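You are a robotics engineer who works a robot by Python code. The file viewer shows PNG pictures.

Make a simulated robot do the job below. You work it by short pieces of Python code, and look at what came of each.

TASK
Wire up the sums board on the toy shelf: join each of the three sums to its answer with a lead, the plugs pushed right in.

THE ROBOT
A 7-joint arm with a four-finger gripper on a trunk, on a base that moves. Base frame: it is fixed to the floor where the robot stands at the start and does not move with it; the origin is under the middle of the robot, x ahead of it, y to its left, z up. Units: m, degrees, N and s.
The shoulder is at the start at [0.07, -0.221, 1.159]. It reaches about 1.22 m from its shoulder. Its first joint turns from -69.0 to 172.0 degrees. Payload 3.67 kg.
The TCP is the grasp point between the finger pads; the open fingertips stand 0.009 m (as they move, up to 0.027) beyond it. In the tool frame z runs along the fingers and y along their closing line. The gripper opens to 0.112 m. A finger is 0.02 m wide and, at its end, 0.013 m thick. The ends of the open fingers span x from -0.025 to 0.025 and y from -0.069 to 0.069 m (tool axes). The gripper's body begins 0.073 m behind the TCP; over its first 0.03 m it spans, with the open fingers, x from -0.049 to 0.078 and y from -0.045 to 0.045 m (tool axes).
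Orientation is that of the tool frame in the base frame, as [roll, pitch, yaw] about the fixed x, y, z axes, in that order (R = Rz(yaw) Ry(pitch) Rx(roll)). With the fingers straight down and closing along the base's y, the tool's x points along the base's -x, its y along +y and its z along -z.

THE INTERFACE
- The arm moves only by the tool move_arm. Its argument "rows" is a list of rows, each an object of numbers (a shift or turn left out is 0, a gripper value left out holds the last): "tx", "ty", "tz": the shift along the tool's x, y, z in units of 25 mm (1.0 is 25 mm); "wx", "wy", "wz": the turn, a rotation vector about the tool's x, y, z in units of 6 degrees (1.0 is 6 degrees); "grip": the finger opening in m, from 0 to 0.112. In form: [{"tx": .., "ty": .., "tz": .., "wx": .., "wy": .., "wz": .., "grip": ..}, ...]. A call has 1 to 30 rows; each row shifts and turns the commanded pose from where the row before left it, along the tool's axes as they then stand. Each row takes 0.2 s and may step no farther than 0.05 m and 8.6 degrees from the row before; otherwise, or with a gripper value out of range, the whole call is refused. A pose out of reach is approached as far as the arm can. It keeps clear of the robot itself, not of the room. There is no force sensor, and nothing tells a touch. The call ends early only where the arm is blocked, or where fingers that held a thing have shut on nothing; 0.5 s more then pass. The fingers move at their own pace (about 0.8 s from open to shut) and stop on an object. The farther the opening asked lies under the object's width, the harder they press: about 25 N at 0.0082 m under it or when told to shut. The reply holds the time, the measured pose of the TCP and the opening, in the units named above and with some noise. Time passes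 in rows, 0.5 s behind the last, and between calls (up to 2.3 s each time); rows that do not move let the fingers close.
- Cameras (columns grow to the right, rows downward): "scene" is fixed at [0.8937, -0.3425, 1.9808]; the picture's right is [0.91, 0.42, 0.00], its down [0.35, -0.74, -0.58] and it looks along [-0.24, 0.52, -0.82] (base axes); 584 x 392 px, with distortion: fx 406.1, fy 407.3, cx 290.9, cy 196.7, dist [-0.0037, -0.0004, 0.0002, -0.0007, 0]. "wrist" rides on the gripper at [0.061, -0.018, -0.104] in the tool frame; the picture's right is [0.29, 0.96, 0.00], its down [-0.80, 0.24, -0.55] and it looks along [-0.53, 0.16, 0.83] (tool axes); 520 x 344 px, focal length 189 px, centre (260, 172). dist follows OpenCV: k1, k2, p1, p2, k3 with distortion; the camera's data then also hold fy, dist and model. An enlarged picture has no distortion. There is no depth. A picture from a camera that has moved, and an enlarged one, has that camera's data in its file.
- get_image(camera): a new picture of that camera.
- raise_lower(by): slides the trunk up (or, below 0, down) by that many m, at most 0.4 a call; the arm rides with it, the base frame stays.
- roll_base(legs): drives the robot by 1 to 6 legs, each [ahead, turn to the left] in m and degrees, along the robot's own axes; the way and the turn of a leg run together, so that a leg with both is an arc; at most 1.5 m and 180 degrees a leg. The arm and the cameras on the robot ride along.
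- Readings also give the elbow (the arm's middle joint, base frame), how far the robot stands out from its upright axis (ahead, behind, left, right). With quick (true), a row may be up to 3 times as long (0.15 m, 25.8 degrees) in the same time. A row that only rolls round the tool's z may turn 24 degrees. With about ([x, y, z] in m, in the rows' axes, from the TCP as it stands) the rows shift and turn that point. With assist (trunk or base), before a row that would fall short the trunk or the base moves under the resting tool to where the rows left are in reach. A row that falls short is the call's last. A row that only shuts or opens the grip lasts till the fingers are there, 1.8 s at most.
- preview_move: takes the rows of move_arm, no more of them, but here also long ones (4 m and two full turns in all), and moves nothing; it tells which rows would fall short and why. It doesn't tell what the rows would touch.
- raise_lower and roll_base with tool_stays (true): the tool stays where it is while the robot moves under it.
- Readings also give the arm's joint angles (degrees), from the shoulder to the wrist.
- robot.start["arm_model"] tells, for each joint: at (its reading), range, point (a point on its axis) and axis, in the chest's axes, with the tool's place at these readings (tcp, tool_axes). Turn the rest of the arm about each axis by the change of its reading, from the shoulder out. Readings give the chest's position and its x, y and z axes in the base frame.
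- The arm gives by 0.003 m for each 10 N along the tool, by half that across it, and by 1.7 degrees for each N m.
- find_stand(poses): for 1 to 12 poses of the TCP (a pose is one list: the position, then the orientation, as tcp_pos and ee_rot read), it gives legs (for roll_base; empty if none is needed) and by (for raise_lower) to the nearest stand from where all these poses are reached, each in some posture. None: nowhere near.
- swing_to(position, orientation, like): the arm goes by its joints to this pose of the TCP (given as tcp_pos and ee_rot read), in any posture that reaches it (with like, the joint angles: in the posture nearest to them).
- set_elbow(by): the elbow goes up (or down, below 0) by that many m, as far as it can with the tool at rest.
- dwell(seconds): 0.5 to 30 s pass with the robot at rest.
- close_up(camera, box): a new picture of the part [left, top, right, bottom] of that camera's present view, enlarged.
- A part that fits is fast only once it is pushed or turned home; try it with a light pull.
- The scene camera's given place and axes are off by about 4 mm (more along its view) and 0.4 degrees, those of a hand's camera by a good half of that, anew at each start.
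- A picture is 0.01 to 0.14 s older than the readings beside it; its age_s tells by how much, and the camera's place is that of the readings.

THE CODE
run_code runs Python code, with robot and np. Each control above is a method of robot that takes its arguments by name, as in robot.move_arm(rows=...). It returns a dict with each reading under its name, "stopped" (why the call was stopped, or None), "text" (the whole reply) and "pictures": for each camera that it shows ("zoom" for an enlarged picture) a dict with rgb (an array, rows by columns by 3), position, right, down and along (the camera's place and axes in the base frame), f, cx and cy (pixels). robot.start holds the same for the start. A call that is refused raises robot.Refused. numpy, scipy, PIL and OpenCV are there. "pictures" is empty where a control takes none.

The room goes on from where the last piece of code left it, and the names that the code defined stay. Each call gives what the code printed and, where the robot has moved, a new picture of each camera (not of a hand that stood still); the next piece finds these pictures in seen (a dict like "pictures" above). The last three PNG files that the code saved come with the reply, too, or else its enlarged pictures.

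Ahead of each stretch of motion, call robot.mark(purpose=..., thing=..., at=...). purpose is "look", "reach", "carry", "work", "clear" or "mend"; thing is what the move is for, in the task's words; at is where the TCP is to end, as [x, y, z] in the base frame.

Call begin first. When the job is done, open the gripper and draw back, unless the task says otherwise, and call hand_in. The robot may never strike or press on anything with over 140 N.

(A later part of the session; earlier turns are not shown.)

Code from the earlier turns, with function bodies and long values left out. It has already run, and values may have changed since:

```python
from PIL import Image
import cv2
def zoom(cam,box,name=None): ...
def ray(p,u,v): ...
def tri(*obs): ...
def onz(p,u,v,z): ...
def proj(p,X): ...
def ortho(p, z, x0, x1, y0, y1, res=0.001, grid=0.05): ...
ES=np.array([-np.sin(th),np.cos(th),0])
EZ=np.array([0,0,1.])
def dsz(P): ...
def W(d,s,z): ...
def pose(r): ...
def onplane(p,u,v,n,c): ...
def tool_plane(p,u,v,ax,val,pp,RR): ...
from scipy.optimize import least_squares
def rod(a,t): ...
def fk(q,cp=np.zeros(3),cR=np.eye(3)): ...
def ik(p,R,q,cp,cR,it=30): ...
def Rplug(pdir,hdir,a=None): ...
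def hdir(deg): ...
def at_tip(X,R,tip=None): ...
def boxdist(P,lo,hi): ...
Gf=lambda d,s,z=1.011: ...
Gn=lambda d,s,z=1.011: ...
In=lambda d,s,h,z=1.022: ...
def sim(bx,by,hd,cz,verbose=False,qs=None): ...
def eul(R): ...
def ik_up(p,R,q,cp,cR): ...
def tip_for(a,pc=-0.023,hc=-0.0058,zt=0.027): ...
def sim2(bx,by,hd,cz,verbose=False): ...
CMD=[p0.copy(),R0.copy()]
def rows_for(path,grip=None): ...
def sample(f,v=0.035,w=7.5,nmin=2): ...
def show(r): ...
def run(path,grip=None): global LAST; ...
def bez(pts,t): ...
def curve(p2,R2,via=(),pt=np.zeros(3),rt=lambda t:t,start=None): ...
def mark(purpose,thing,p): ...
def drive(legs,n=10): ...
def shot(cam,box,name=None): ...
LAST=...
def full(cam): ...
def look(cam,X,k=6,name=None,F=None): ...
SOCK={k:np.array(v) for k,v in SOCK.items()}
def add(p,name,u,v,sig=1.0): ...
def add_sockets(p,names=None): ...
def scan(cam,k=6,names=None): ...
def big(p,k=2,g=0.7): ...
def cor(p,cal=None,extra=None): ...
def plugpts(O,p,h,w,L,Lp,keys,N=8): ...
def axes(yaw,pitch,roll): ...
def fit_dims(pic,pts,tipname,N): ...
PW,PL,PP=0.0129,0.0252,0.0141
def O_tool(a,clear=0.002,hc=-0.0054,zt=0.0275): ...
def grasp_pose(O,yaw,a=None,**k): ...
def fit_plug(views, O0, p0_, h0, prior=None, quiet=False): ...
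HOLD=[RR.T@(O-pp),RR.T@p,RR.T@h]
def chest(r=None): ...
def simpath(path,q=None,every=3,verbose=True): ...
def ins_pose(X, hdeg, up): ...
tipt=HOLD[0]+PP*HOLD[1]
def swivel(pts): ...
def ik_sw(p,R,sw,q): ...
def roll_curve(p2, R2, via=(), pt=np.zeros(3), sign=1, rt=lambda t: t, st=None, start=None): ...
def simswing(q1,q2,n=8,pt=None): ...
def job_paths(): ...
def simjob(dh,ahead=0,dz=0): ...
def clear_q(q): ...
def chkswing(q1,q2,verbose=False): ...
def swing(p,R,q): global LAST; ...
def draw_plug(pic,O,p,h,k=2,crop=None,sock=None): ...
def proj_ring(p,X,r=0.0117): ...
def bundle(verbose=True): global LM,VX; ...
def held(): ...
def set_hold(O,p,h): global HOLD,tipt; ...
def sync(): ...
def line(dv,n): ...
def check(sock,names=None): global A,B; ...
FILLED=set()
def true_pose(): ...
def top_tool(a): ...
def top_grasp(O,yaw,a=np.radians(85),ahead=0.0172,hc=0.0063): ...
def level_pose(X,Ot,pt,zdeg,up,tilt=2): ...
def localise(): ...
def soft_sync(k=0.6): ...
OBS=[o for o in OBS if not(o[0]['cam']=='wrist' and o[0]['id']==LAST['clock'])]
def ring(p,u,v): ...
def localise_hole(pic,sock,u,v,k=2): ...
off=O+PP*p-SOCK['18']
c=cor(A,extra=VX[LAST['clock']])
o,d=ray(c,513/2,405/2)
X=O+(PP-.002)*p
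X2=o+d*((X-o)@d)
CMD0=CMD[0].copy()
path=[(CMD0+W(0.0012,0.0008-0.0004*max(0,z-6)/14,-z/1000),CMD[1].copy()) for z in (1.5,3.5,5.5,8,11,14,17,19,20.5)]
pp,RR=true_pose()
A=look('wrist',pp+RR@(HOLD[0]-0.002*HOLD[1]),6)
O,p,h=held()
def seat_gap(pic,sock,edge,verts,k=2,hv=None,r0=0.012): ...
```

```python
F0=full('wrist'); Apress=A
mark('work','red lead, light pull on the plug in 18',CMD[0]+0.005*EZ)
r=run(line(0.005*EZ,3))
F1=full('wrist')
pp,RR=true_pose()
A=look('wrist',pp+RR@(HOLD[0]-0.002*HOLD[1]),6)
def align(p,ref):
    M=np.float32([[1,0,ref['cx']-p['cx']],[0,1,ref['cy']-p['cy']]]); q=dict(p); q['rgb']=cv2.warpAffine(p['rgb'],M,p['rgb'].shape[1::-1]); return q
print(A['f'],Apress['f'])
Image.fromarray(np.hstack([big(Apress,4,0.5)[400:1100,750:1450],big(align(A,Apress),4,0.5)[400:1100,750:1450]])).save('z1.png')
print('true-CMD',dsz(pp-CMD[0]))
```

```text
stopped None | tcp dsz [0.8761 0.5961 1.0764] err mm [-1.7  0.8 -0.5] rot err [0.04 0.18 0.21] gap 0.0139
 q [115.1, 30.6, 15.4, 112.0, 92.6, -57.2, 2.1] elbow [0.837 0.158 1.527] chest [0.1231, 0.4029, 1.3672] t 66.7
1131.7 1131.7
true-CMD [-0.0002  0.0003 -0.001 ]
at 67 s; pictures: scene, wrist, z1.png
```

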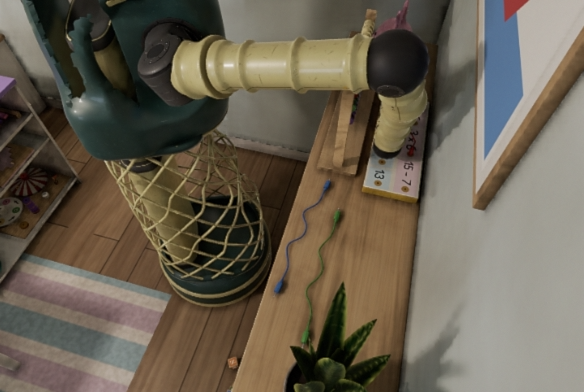

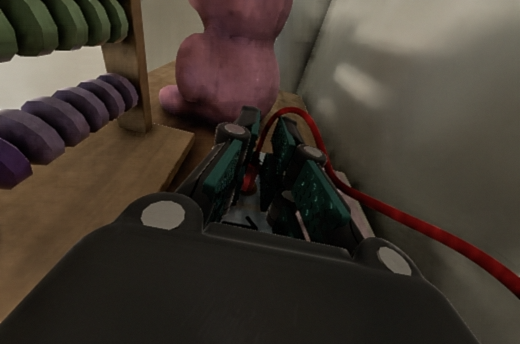

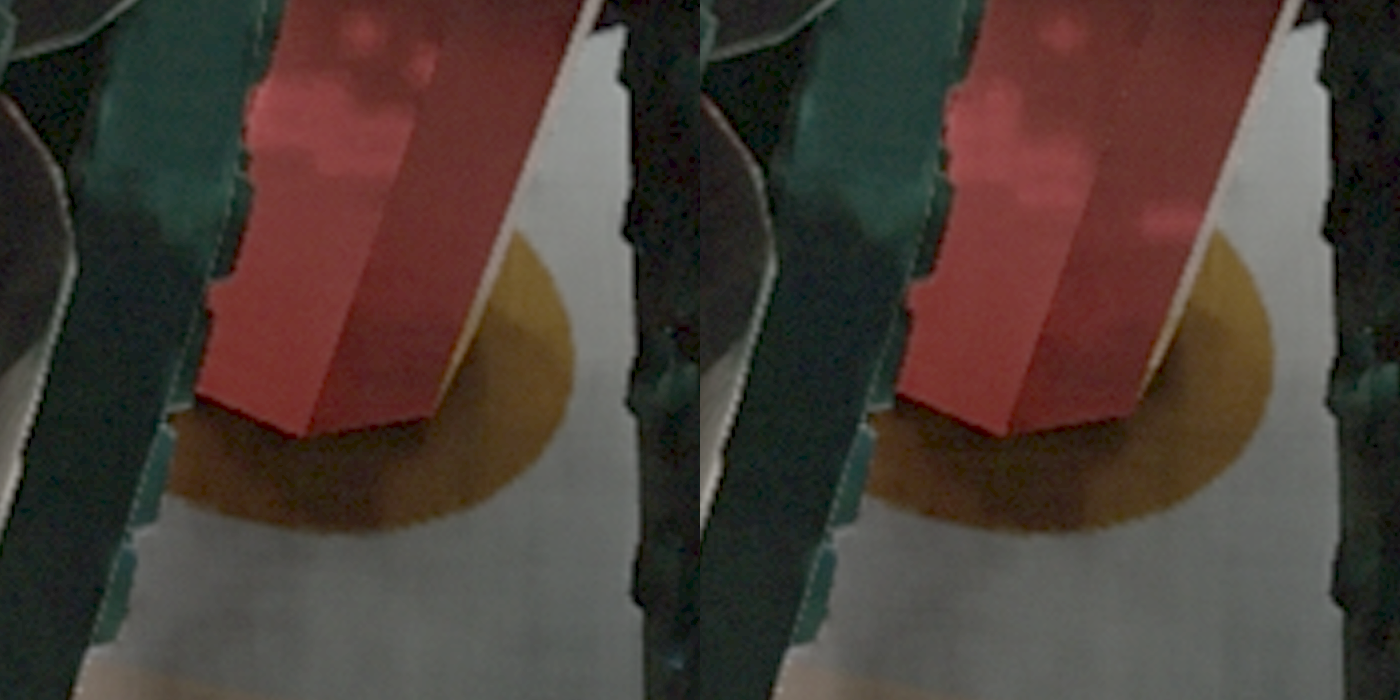

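```python
seat_gap(Apress,'18',[(u+750,v+400) for u,v in [(515,228),(555,280),(574,350),(560,420),(510,485),(430,523),(340,533),(250,522),(170,495)]],{('f',0):(1052,836),('f',-1):(1182,814)},k=4)
FILLED.add('18')
G=look('scene',W(0.783,0.16,1.007),6); c=cor(G); print(proj(c,LM['gt']))
Og=W(0.7833,0.1665,1.007)
Image.fromarray(draw_plug(G,Og,hdir(90.3),EZ,k=5,crop=(300,300))).save('z1.png')
neutral=CMD[0]-0.0018*EZ
pg,Rg=grasp_pose(Og,90.3,clear=0.003)
pre=pg+W(0,-0.003,0.03)
out=neutral+W(0,-0.06,0.02)
f1=curve(pre,Rg,via=[neutral+W(0,-0.10,0.01),neutral+W(0,-0.15,0.13),W(0.88,0.2,1.15),pre+W(0,0,0.07)],start=(neutral,CMD[1]),rt=lambda t:(t-0.08)/0.5)
pathA=sample(f1,v=0.03,w=6)
q=simpath(pathA,every=2); print(robot.preview_move(rows=rows_for(pathA))['text'])
```

```text
ring r 0.0119 res 0.0005 off [-0.0015  0.003   0.    ] gap mm -0.70 res px 3.7
[302.7646 171.106 ]
crop origin 1183 660 scale 5
0 [116.  32.  14. 113.  92. -58.   2.] e 0.0000 tcp [0.878 0.584 1.077] elb [0.84 0.15 1.53] arm-abacus 0.054 hand-abacus 0.055 wall 0.068
2 [121.  35.   9. 116.  88. -57.   4.] e 0.0000 tcp [0.878 0.534 1.095] elb [0.82 0.11 1.56] arm-abacus 0.055 hand-abacus 0.055 wall 0.071
4 [128.  37.   2. 119.  83. -56.   7.] e 0.0000 tcp [0.877 0.48  1.118] elb [0.8  0.08 1.59] arm-abacus 0.068 hand-abacus 0.054 wall 0.077
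6 [135.  38.  -6. 121.  77. -57.  11.] e 0.0000 tcp [0.874 0.425 1.136] elb [0.77 0.05 1.63] arm-abacus 0.099 hand-abacus 0.051 wall 0.084
8 [141.  39. -14. 122.  71. -58.  13.] e 0.0000 tcp [0.868 0.367 1.147] elb [0.74 0.03 1.65] arm-abacus 0.139 hand-abacus 0.054 wall 0.092
10 [145.  39. -22. 123.  66. -60.  15.] e 0.0000 tcp [0.859 0.31  1.15 ] elb [0.72 0.01 1.67] arm-abacus 0.184 hand-abacus 0.084 wall 0.101
12 [148.  39. -30. 122.  62. -63.  14.] e 0.0000 tcp [0.845 0.253 1.145] elb [ 0.71 -0.    1.68] arm-abacus 0.231 hand-abacus 0.128 wall 0.114
14 [149.  41. -36. 122.  58. -67.  13.] e 0.0000 tcp [0.827 0.198 1.134] elb [ 0.7  -0.02  1.67] arm-abacus 0.280 hand-abacus 0.175 wall 0.133
16 [149.  44. -42. 121.  54. -69.  10.] e 0.0000 tcp [0.803 0.15  1.111] elb [ 0.7  -0.05  1.66] arm-abacus 0.325 hand-abacus 0.220 wall 0.156
18 [146.  48. -43. 119.  52. -69.   7.] e 0.0000 tcp [0.784 0.127 1.074] elb [ 0.7  -0.07  1.62] arm-abacus 0.347 hand-abacus 0.243 wall 0.170
19 [145.  49. -42. 119.  52. -69.   6.] e 0.0001 tcp [0.783 0.126 1.064] elb [ 0.71 -0.07  1.62] arm-abacus 0.347 hand-abacus 0.243 wall 0.170
every row is in reach
at 67 s; pictures: scene, wrist, z1.png
```

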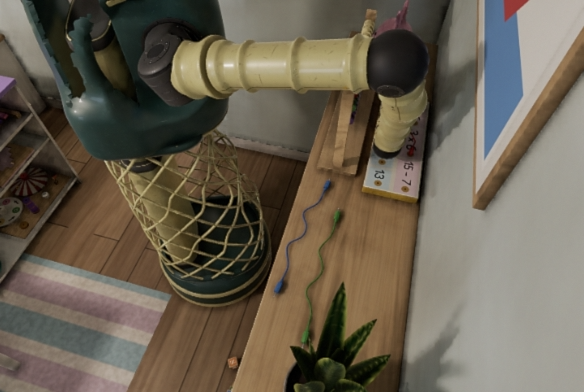

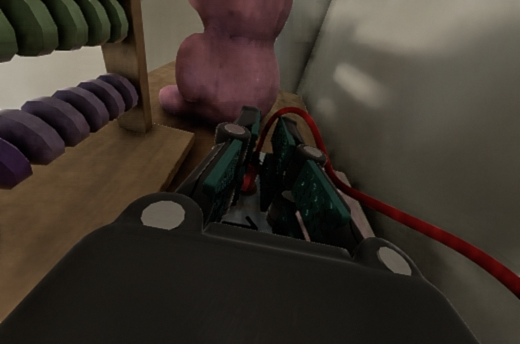

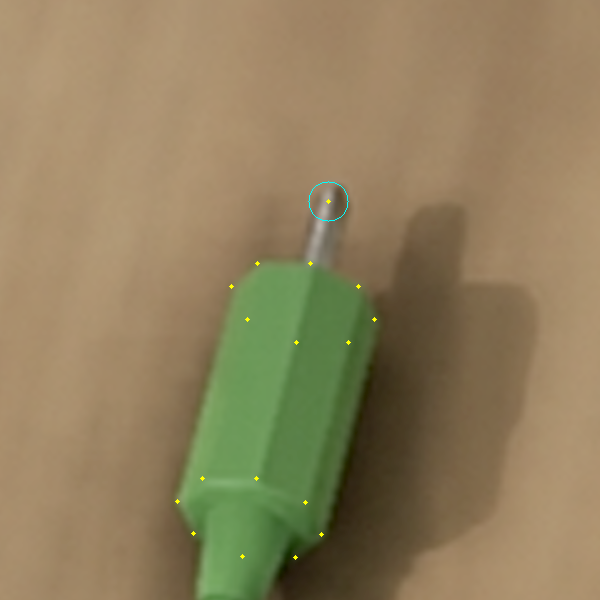

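```python
mark('clear','red lead, plug in 18',f1(0.3)[0])
pathA=[(neutral,CMD[1].copy())]*2+sample(lambda t:f1(0.3*t),v=0.03,w=6)
r=run(pathA,lambda i,n:None if i==0 else 0.032)
scan('wrist',names=['12','7+6','8']); localise()
A=look('wrist',SOCK['18']+0.012*EZ,5); Image.fromarray(big(A)).save('z1.png')
```

```text
stopped None | tcp dsz [0.8743 0.4457 1.1301] err mm [-0.8 -0.6 -0.2] rot err [ 0.1  -0.12 -0.13] gap 0.032
 q [132.2, 37.9, -2.5, 120.2, 79.5, -56.5, 9.2] elbow [0.775 0.059 1.617] chest [0.1228, 0.4021, 1.3679] t 69.4
wrist 12 [270.2 159.9] [0. 0.] [68.4 97.1] pred [262.8 173.9]
view [-0.0003 -0.001  -0.001  -0.0014  0.0001  0.0002] res 2.0
at 69 s; pictures: scene, wrist, z1.png
```

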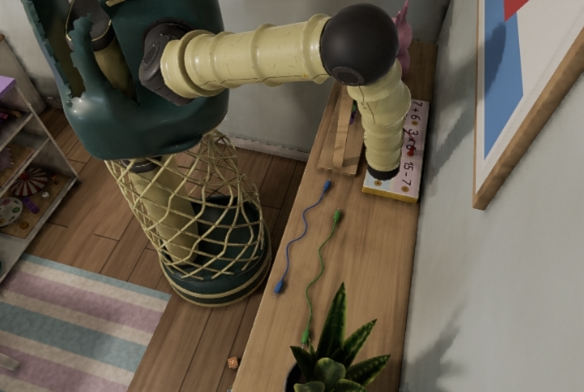

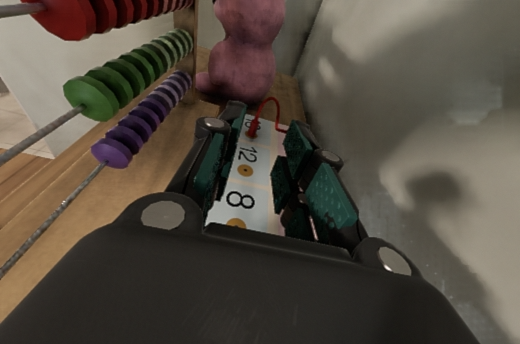

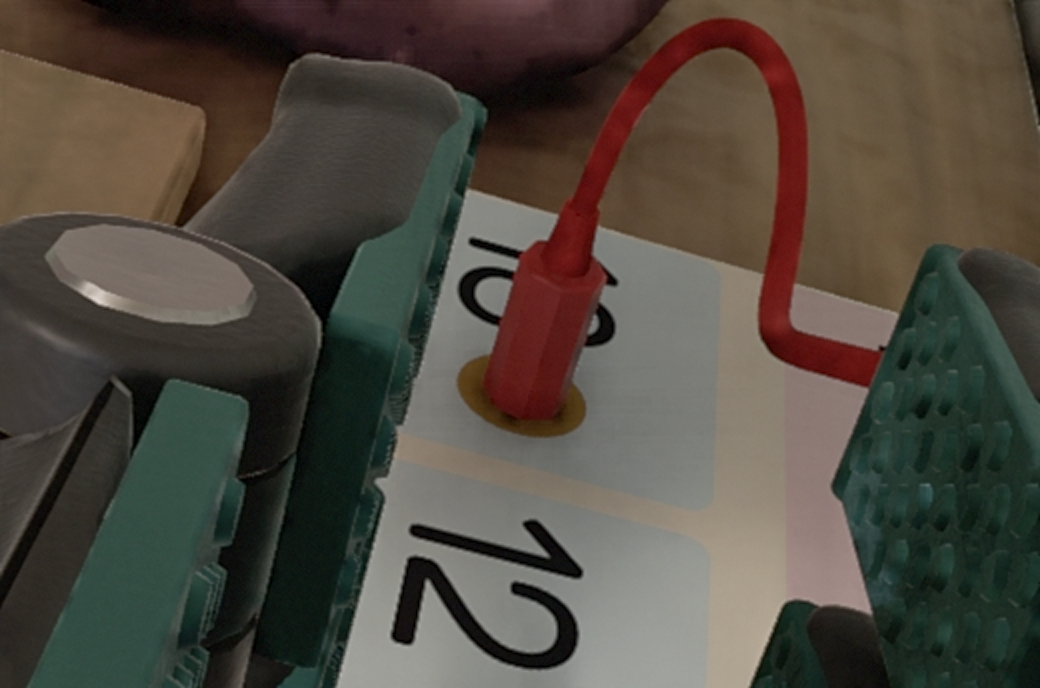

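```python
mark('reach','green lead, first plug',pg)
r=run(sample(lambda t:f1(0.3+0.7*t),v=0.03,w=6))
scan('wrist',names=['13','21','15-7']); localise()
A=look('wrist',Og-0.008*ES,5); Image.fromarray(draw_plug(A,Og,hdir(90.3),EZ)).save('z1.png')
B=look('scene',W(0.92,0.50,1.04),4); Image.fromarray(big(B)).save('z2.png')
print('true-CMD',dsz(true_pose()[0]-CMD[0]))
```

```text
stopped None | tcp dsz [0.7827 0.1263 1.0661] err mm [-0.8  0.1  1.9] rot err [ 0.1  -0.1   0.07] gap 0.032
 q [144.6, 48.7, -41.8, 118.9, 52.5, -69.1, 5.6] elbow [ 0.709 -0.073  1.615] chest [0.123, 0.4007, 1.3676] t 72.8
wrist 13 [265.5 166.9] [0. 0.] [45.7 96.5] pred [263.7 175.1]
wrist 21 [267.1 167.9] [0. 0.] [31.  78.1] pred [264.1 175.7]
wrist 15-7 [263.  168.7] [0. 0.] [39.4 94.5] pred [261.2 174.4]
view [ 0.0008 -0.     -0.0004 -0.0006 -0.0006 -0.0007] res 1.5
true-CMD [-0.0011 -0.0001  0.0011]
at 73 s; pictures: scene, wrist, z1.png, z2.png
```

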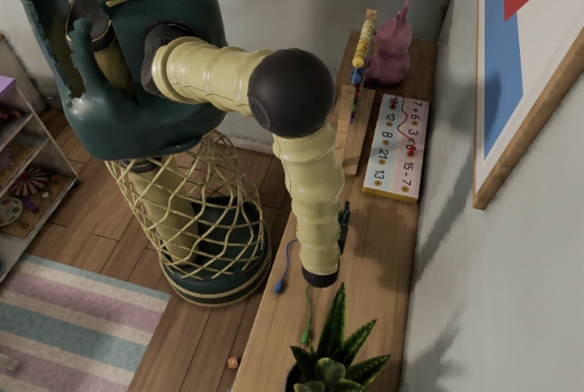

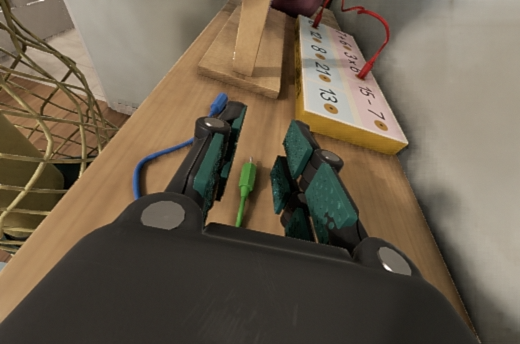

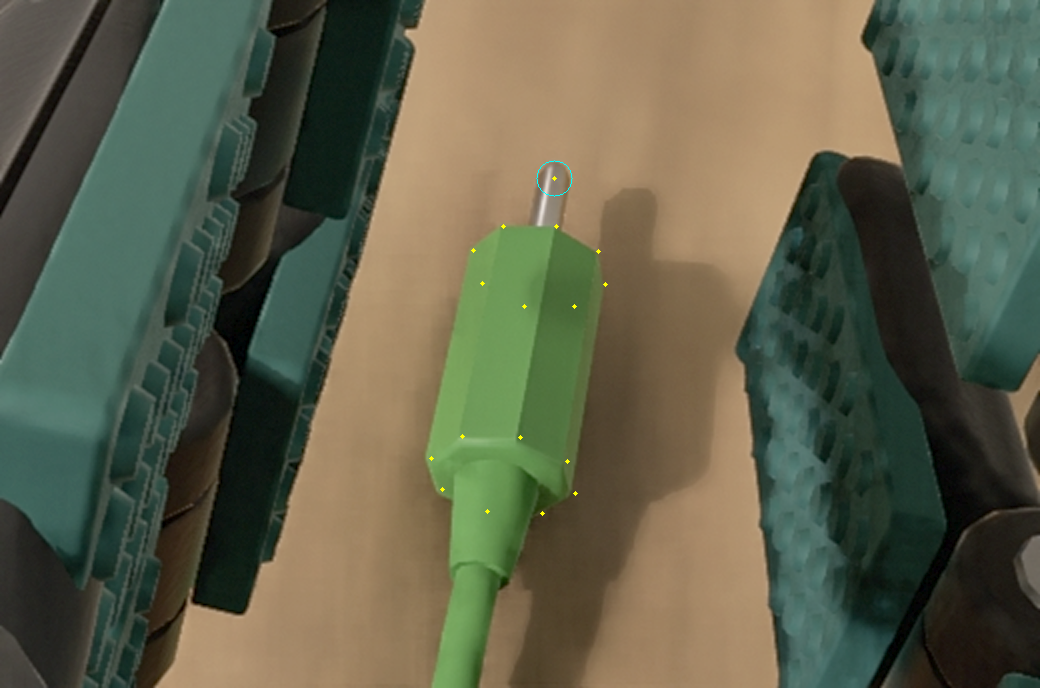

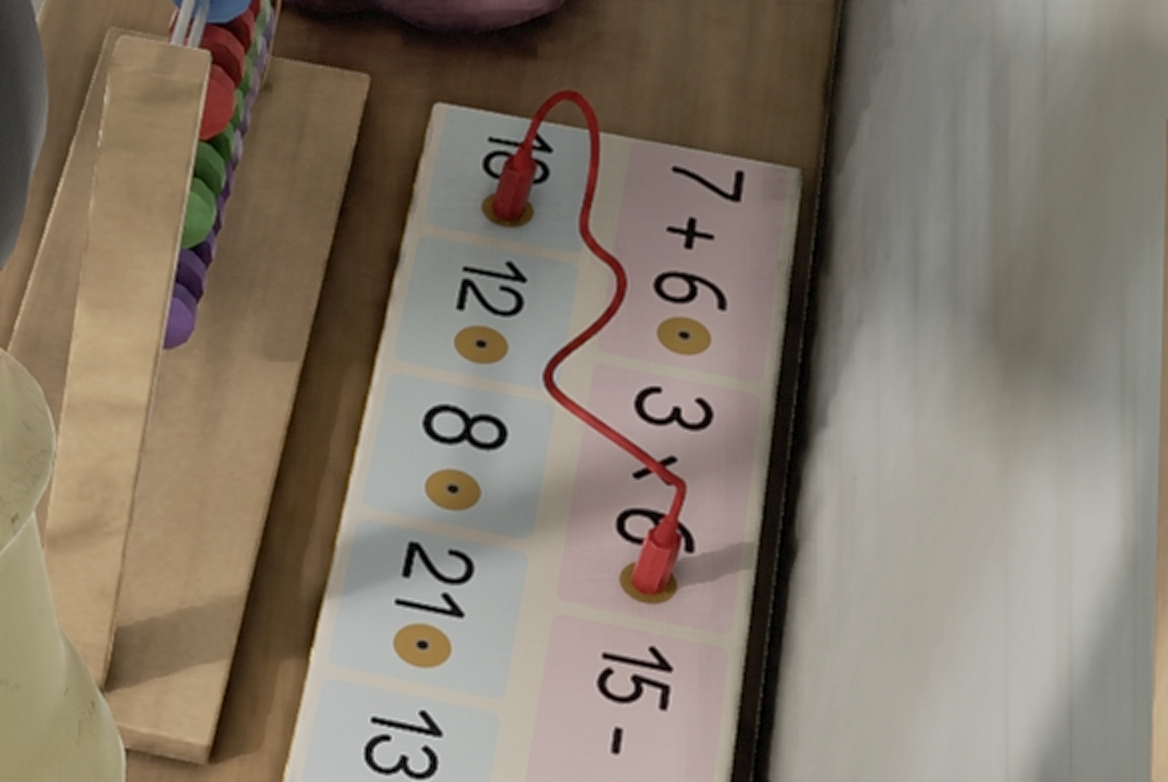

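```python
soft_sync(); Og=W(0.7831,0.1665,1.007)
pg,Rg=grasp_pose(Og,90.3,clear=0.0022)
mark('reach','green lead, first plug',pg)
path=sample(curve(pg,Rg),v=0.012); path+=[path[-1]]*2
r=run(path,lambda i,n:0.0 if i==n-1 else None)
scan('wrist',names=['13','21','15-7']); localise()
A=look('wrist',Og-0.004*ES,6); set_hold(Og,hdir(90.3),EZ)
Image.fromarray(draw_plug(A,*held())).save('z1.png')
```

```text
stopped None | tcp dsz [0.7836 0.1313 1.035 ] err mm [0.3 1.3 0.8] rot err [-0.1  -0.1   0.07] gap 0.0141
 q [141.4, 51.7, -38.6, 117.2, 52.2, -66.7, 4.8] elbow [ 0.714 -0.084  1.587] chest [0.1232, 0.401, 1.3676] t 74.7
wrist 13 [270.1 180.1] [0. 0.] [ 43.4 108.3] pred [263.9 176.2]
wrist 21 [272.  179.4] [0. 0.] [28.5 86.7] pred [264.5 176.7]
wrist 15-7 [267.3 178.7] [0. 0.] [ 37.1 106.9] pred [262.1 173. ]
view [-0.0006  0.0006  0.0008  0.0006 -0.0005  0.0011] res 1.6
hold [-0.0128 -0.0003  0.0434] [0.3439 0.001  0.939 ] corner clearance 0.0025
at 75 s; pictures: scene, wrist, z1.png
```

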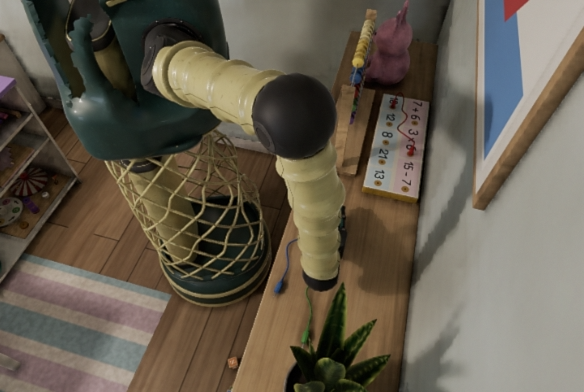

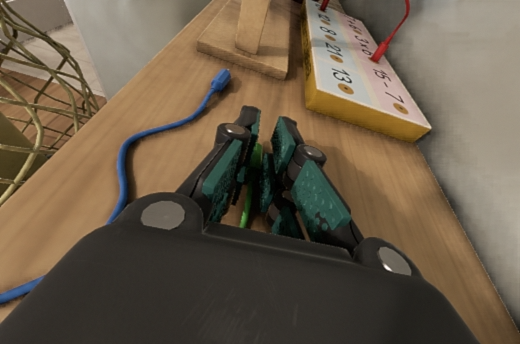

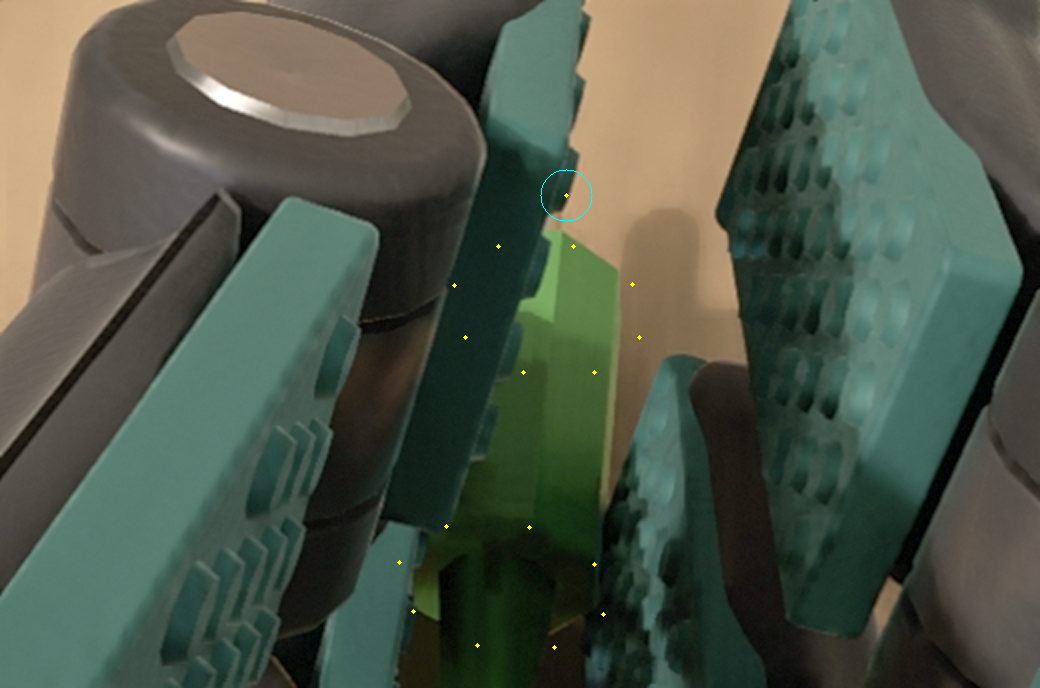

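```python
wp={('f',0):(560,229),('f',1):(617,268),('f',2):(621,320),('r',0):(530,520),('r',1):(594,560),('r',-3):(412,606)}
O,p,h=fit_plug([(A,wp,2)],*held(),prior=lambda O,p,h:[((O-0.022*p)[2]-1.007)/.0003]); set_hold(O,p,h)
pi_,Ri=ins_pose(SOCK['15-7'],115,0.025); t0=CMD[0]+CMD[1]@tipt
path=sample(curve(pi_,Ri,via=[t0+0.09*EZ,W(0.88,0.26,1.12)],pt=tipt,rt=lambda t:(t-0.05)/0.9),v=0.025,w=6)
simpath(path); print(robot.preview_move(rows=rows_for(path+[(pi_-0.042*EZ,Ri)]))['text'])
for k in (5,7,9):
    qa=simpath(path[:k+1],verbose=False)
    for sw in (0,8):
        qb,e=ik_sw(pi_,Ri,sw,[135,0,0,110,-30,-30,110]); print(k,dsz(path[k][0]+path[k][1]@tipt).round(3),sw,qb.round(0),chkswing(qa,qb))
```

```text
O [0.7817 0.1669 1.0076] p [-0.0577  0.998   0.0254] | tool O [-0.0134 -0.0017  0.0429] tip [-0.0083 -0.0025  0.056 ] a 21.6 side -2.9 roll 1.6 res 1.3 sd [0.0001 0.0003 0.0003 0.0066 0.0119 0.0045]
hold [-0.012  -0.0017  0.0436] [ 0.3673 -0.0514  0.9287] corner clearance 0.002
0 [142.  51. -39. 118.  53. -67.   5.] e 0.0001 tcp [0.784 0.13  1.044] elb [ 0.72 -0.08  1.6 ] arm-abacus 0.343 hand-abacus 0.239 wall 0.168
3 [148.  37. -42. 124.  55. -58.   5.] e 0.0000 tcp [0.794 0.147 1.092] elb [0.7  0.   1.69] arm-abacus 0.295 hand-abacus 0.200 wall 0.159
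6 [149.  23. -39. 128.  58. -48.   7.] e 0.0000 tcp [0.817 0.177 1.128] elb [0.68 0.11 1.76] arm-abacus 0.222 hand-abacus 0.140 wall 0.143
9 [148.   9. -34. 129.  60. -39.  12.] e 0.0000 tcp [0.846 0.214 1.147] elb [0.66 0.24 1.78] arm-abacus 0.145 hand-abacus 0.078 wall 0.117
12 [143.  -6. -31. 126.  60. -32.  20.] e 0.0000 tcp [0.881 0.253 1.147] elb [0.63 0.38 1.76] arm-abacus 0.076 hand-abacus 0.046 wall 0.089
15 [135. -21. -31. 122.  58. -27.  30.] e 0.0000 tcp [0.916 0.289 1.129] elb [0.61 0.52 1.69] arm-abacus 0.048 hand-abacus 0.065 wall 0.061
18 [131. -23. -29. 118.  43. -22.  47.] e 0.0001 tcp [0.944 0.307 1.105] elb [0.61 0.54 1.66] arm-abacus 0.044 hand-abacus 0.082 wall 0.037
would fall short: row 17 (row 17: the arm would meet the robot's body; short by 0.007 m and 2.0 degrees; another posture of the arm reaches the last pose; with assist the robot looks for a place from which the rows are in reach)
5 [0.806 0.2   1.072] 0 [140.   5.  -6. 118. -55. -26. 132.] arm-ab 0.062 hand-ab 0.062 wall 0.032 tip zmin 1.047
5 [0.806 0.2   1.072] 8 [141.  12.  -2. 118. -65. -32. 139.] arm-ab 0.064 hand-ab 0.054 wall 0.032 tip zmin 1.043
7 [0.825 0.213 1.085] 0 [140.   5.  -6. 118. -55. -26. 132.] arm-ab 0.062 hand-ab 0.052 wall 0.032 tip zmin 1.053
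7 [0.825 0.213 1.085] 8 [141.  12.  -2. 118. -65. -32. 139.] arm-ab 0.064 hand-ab 0.043 wall 0.032 tip zmin 1.048
9 [0.847 0.228 1.091] 0 [140.   5.  -6. 118. -55. -26. 132.] arm-ab 0.062 hand-ab 0.040 wall 0.032 tip zmin 1.055
9 [0.847 0.228 1.091] 8 [141.  12.  -2. 118. -65. -32. 139.] arm-ab 0.061 hand-ab 0.031 wall 0.032 tip zmin 1.050
at 75 s; pictures: scene, wrist
```

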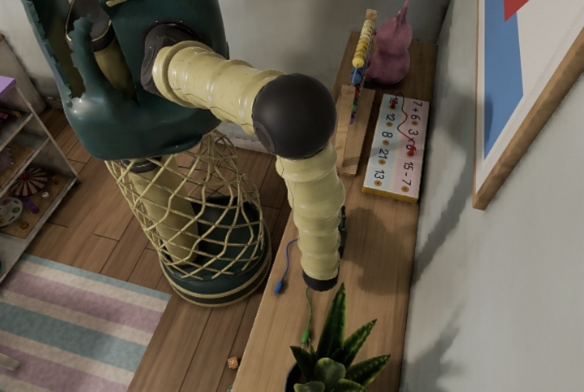

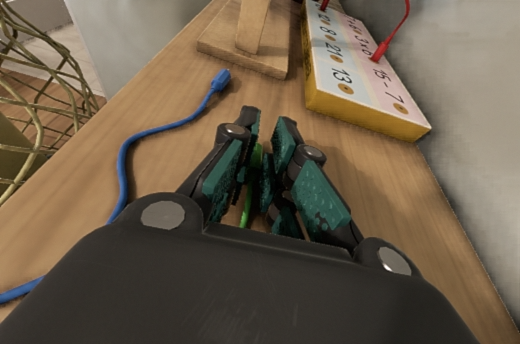

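```python
mark('carry','green lead, plug to the 15 - 7 socket',pi_)
f=curve(pi_,Ri,via=[t0+0.09*EZ,W(0.88,0.26,1.12)],pt=tipt,rt=lambda t:(t-0.05)/0.9)
r=run(path[:7])
qb,e=ik_sw(pi_,Ri,3,[135,0,0,110,-30,-30,110]); print(chkswing(np.array(r['joint angles']),qb))
if not r['stopped'] and r['finger_gap']>0.01:
    r=swing(pi_,Ri,qb)
    check('15-7',['13','21']); print('true-CMD',dsz(true_pose()[0]-CMD[0]))
```

```text
stopped None | tcp dsz [0.8179 0.1783 1.1271] err mm [ 1.4  1.7 -0.8] rot err [ 0.13  0.07 -0.2 ] gap 0.0141
 q [149.3, 23.3, -38.9, 127.8, 58.3, -47.6, 7.5] elbow [0.679 0.113 1.756] chest [0.1218, 0.4026, 1.3681] t 77.3
arm-ab 0.062 hand-ab 0.053 wall 0.032 tip zmin 1.049
stopped None | tcp dsz [0.9434 0.3061 1.104 ] err mm [-0.2 -0.6 -1.4] rot err [0.11 0.12 0.23] gap 0.0141
 q [140.2, 7.1, -5.6, 117.6, -57.2, -27.0, 133.4] elbow [0.698 0.297 1.745] chest [0.1222, 0.4034, 1.3687] t 82.4
 wanted [140.4   8.   -4.9 117.6 -58.9 -28.  135. ]
wrist 13 [268.9 168.9] [0. 0.] [143.9 210.1] pred [262.2 176.4]
view [-0.0005  0.0008 -0.0005  0.0007  0.0003 -0.0001] res 1.6
crop origin 1198 636 scale 5
tip-socket [-0.0009 -0.0002  0.0235] front-socket [-0.0008 -0.0002  0.0376] axis [-0.0029  0.0009 -1.    ]
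true-CMD [-0.0008 -0.0002 -0.0014]
at 82 s; pictures: scene, wrist, z1.png, z2.png
```

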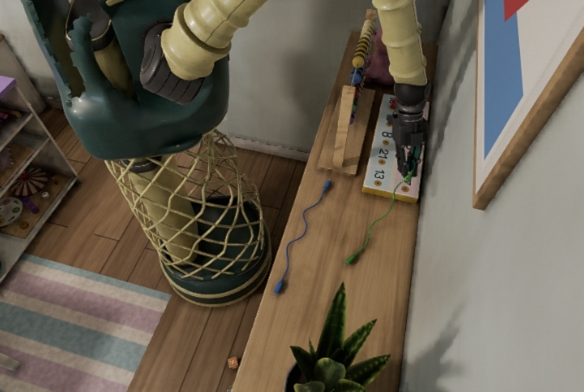

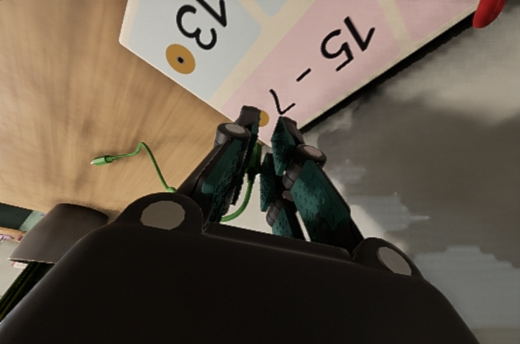

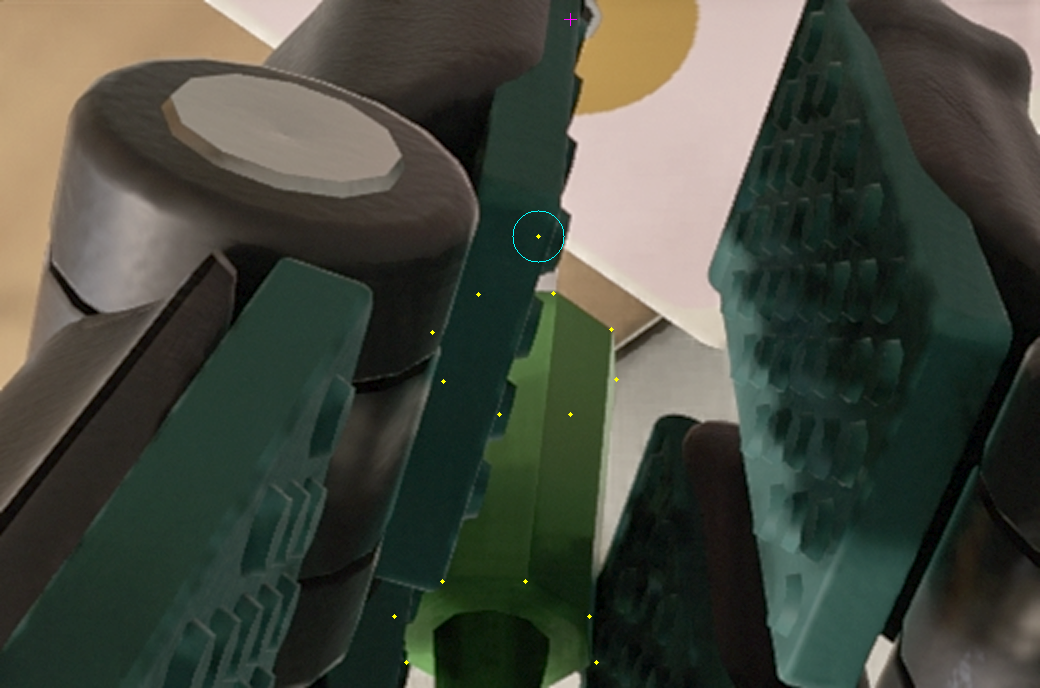

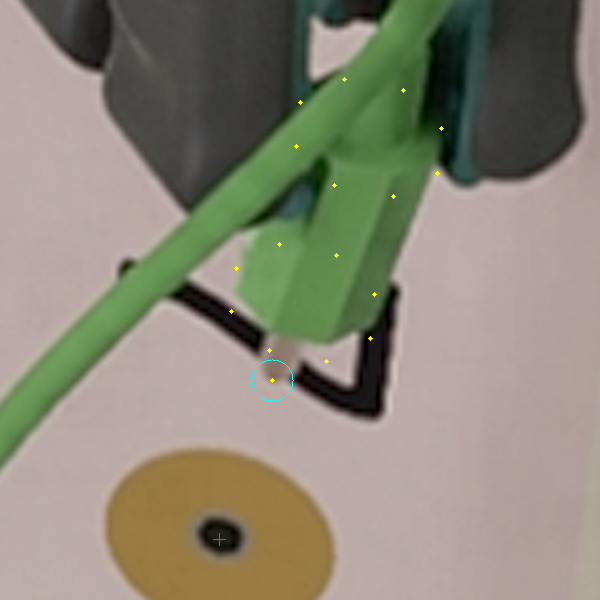

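```python
wp={('f',0):(553,292),('f',1):(611,330),('f',2):(615,380),('r',0):(525,581),('r',1):(589,617),('r',-3):(406,663)}
sp={('f',4):(329,343),('f',5):(272,334),('f',6):(235,294),('f',3):(373,322),('r',4):(395,175),'tip':(277,364)}
sp={k:(v[0]+1198-2,v[1]+636-2) for k,v in sp.items()}
O,p,h=fit_plug([(A,wp,2),(B,sp,5)],*held()); set_hold(O,p,h); print('tip-socket',dsz(O+PP*p-SOCK['15-7']))
soft_sync()
p2,R2=ins_pose(SOCK['15-7'],115,0.0035)
r=run(sample(curve(p2,R2,via=[p2+0.008*EZ]),v=0.01))
check('15-7',['13','21']); print('true-CMD',dsz(true_pose()[0]-CMD[0]))
```

```text
O [0.9543 0.283  1.0688] p [ 0.0069 -0.0097 -0.9999] | tool O [-0.011  -0.0022  0.042 ] tip [-0.006  -0.0029  0.0552] a 20.8 side -2.8 roll -0.5 res 1.5 sd [0.0001 0.0001 0.0001 0.0055 0.0052 0.0103]
hold [-0.0115 -0.0017  0.0422] [ 0.3545 -0.0473  0.9338] corner clearance 0.0014
tip-socket [-0.0012  0.0005  0.0246]
stopped None | tcp dsz [0.9451 0.3048 1.0851] err mm [ 0.6 -0.6  2. ] rot err [-0.08 -0.14 -0.11] gap 0.0141
 q [138.1, 7.1, -5.9, 117.0, -58.1, -25.4, 134.9] elbow [0.709 0.304 1.73 ] chest [0.1219, 0.4028, 1.3678] t 83.6
wrist 13 [265.3 165.2] [0. 0.] [148.3 227. ] pred [261.8 174.3]
view [-0.0002  0.0009 -0.0007  0.0007  0.0001 -0.0001] res 1.8
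crop origin 1207 637 scale 5
tip-socket [0.0003 0.0004 0.0043] front-socket [0.0003 0.0004 0.0184] axis [ 0.0031 -0.0003 -1.    ]
true-CMD [0.0002 0.0004 0.0007]
at 84 s; pictures: scene, wrist, z1.png, z2.png
```

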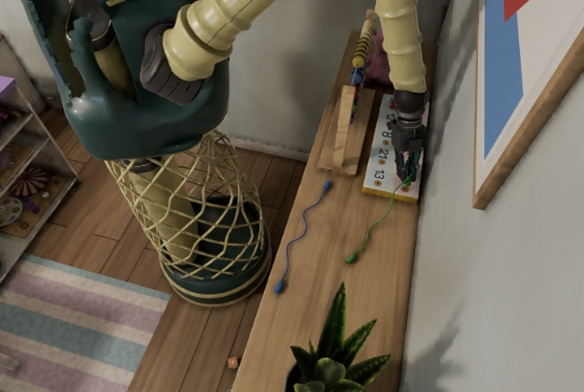

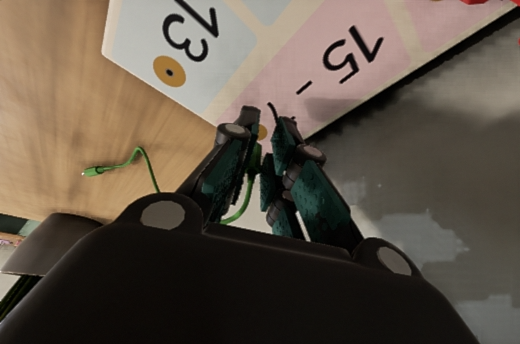

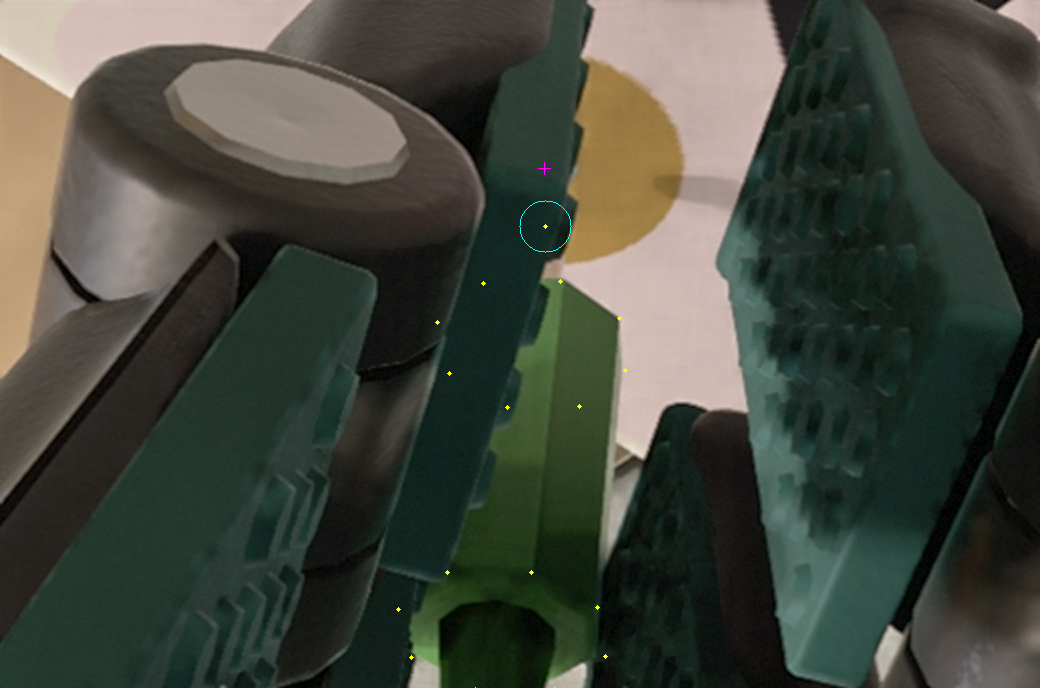

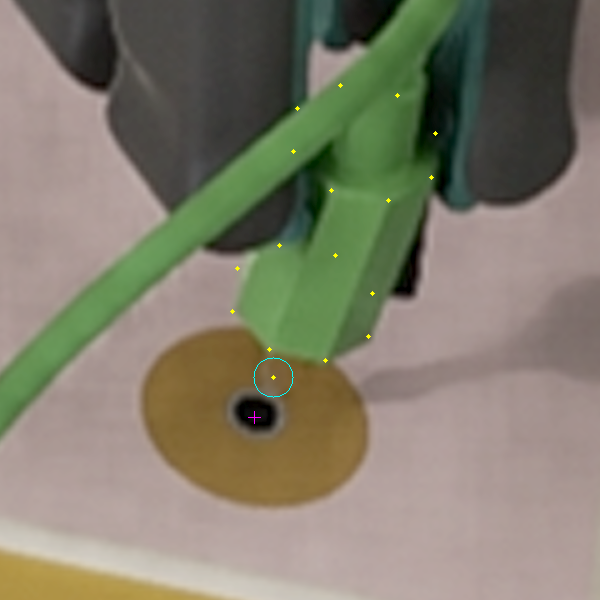

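```python
def push(sock,thing,over=4.0):
    O,p,h=held(); off=O+PP*p-SOCK[sock]; depth=(O-SOCK[sock])[2]*1000-0.7+over; c0=CMD[0]-np.r_[off[:2],0]
    zs=[2,4,6,9,12,15,18,depth-1.5,depth]
    path=[(c0-EZ*z/1000,CMD[1].copy()) for z in zs]; mark('work',thing,path[-1][0]); return run(path)
r=push('15-7','green lead, plug into the 15 - 7 socket')
check('15-7',['13','21']); print('true-CMD',dsz(true_pose()[0]-CMD[0]))
```

```text
stopped None | tcp dsz [0.9444 0.305  1.0655] err mm [ 0.3 -0.1  4.1] rot err [-0.32 -0.35 -0.08] gap 0.0141
 q [135.9, 5.3, -6.9, 116.7, -58.4, -23.0, 136.4] elbow [0.716 0.323 1.713] chest [0.1213, 0.403, 1.3676] t 85.5
wrist 13 [266.7 164.3] [0. 0.] [152.2 247.1] pred [261.9 174.8]
view [-0.0004  0.0008 -0.0007  0.0006  0.0002 -0.0001] res 1.5
crop origin 1204 617 scale 5
tip-socket [-0.0003  0.0008 -0.0129] front-socket [-0.0004  0.0009  0.0012] axis [ 0.0078 -0.0055 -1.    ]
true-CMD [-0.0004  0.0014  0.0051]
at 86 s; pictures: scene, wrist, z1.png, z2.png
```

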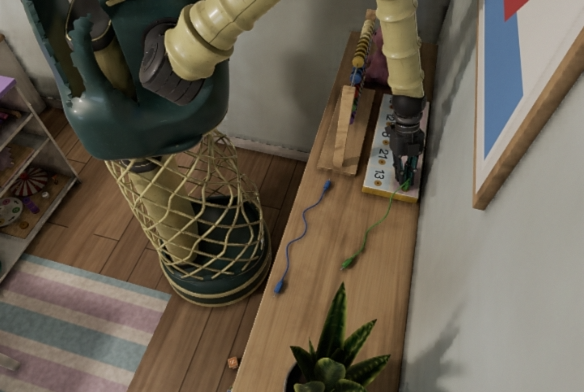

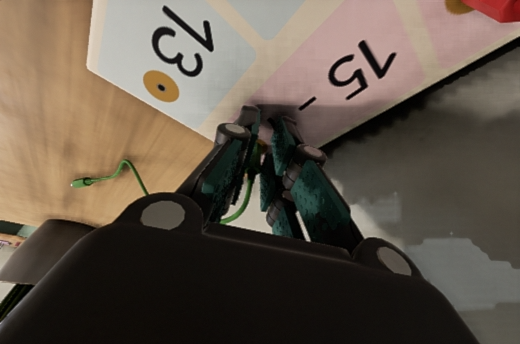

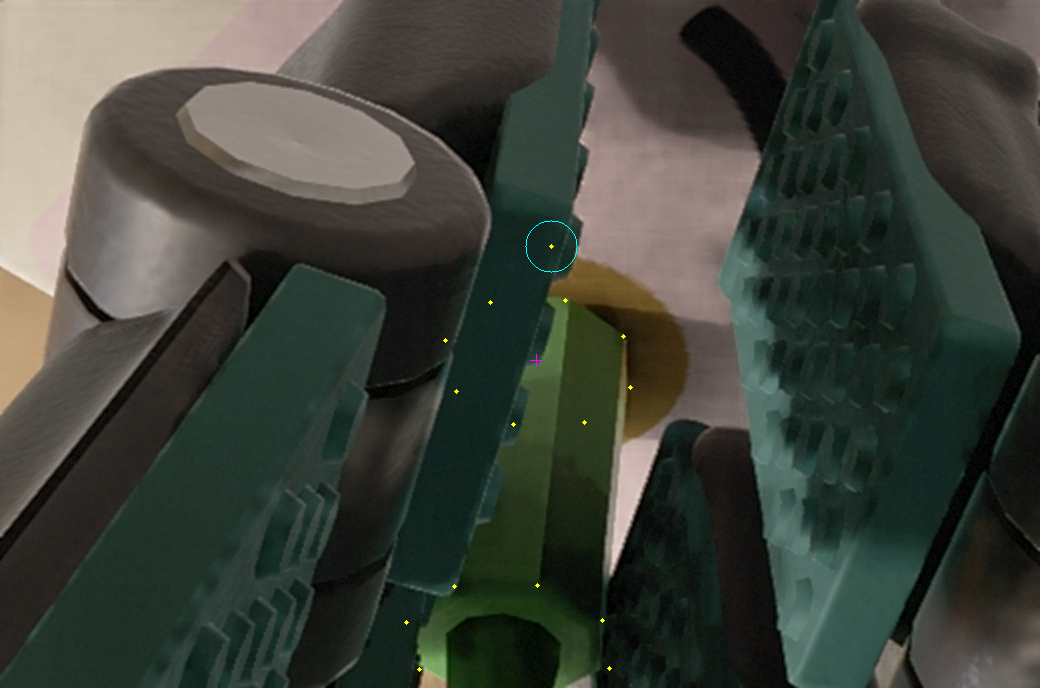

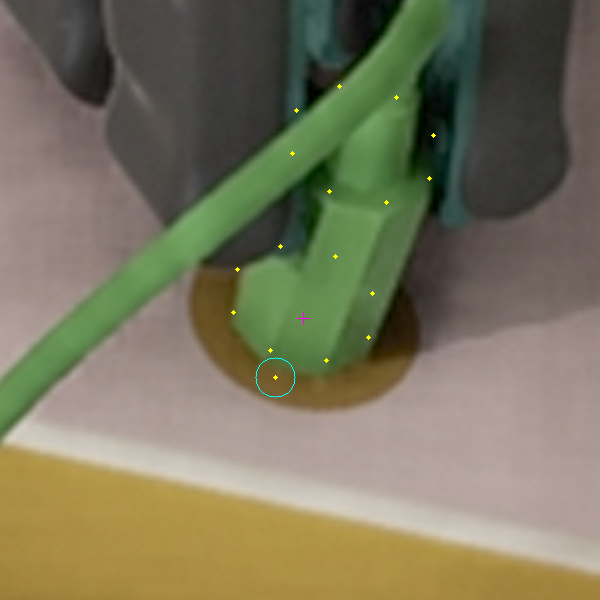

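```python
def pull(sock,thing,by):
    global A,B
    pp,RR=true_pose(); X=pp+RR@HOLD[0]
    A0=look('wrist',X,6); B0=look('scene',SOCK[sock],6)
    mark('work',thing,CMD[0]+by*EZ); r=run(line(by*EZ,3))
    A=look('wrist',X,6); B=look('scene',SOCK[sock],6)
    a=[big(q,3,0.6)[266:766,530:1030] for q in (A0,align(A,A0))]; b=[big(q,5,0.6)[650:1150,1230:1730] for q in (B0,align(B,B0))]
    Image.fromarray(np.vstack([np.hstack(a),np.hstack(b)])).save('z1.png'); print('true-CMD',dsz(true_pose()[0]-CMD[0]))
pull('15-7','green lead, light pull on the plug in 15 - 7',0.0056)
scan('wrist',names=['13']); localise()
S=dict(full('scene'));S['cam']='scene'; X=onz(cor(S),346,265,1.007); print(dsz(X))
N1=look('scene',X,6); Image.fromarray(big(N1,4)[400:1200,700:1600]).save('z2.png')
N2=look('scene',W(0.82,0.12,1.007),2.5); Image.fromarray(ortho(cor(N2),1.005,0.62,1.02,-0.1,0.5,0.0006,0.05)).save('z3.png')
```

```text
stopped None | tcp dsz [0.9447 0.3047 1.0657] err mm [ 0.5 -0.3 -1.3] rot err [0.06 0.03 0.05] gap 0.0141
 q [136.1, 5.9, -6.7, 116.7, -58.1, -23.2, 135.8] elbow [0.718 0.321 1.714] chest [0.1218, 0.4022, 1.3664] t 86.2
true-CMD [ 0.0008  0.0001 -0.0019]
wrist 13 [282.4 159.7] [0. 0.] [150.1 242.6] pred [264.  175.1]
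view [-0.001  -0.0002  0.0001 -0.0001  0.0004 -0.0004] res 2.0
[0.8383 0.0103 1.007 ]
at 86 s; pictures: scene, wrist, z1.png, z2.png, z3.png
```

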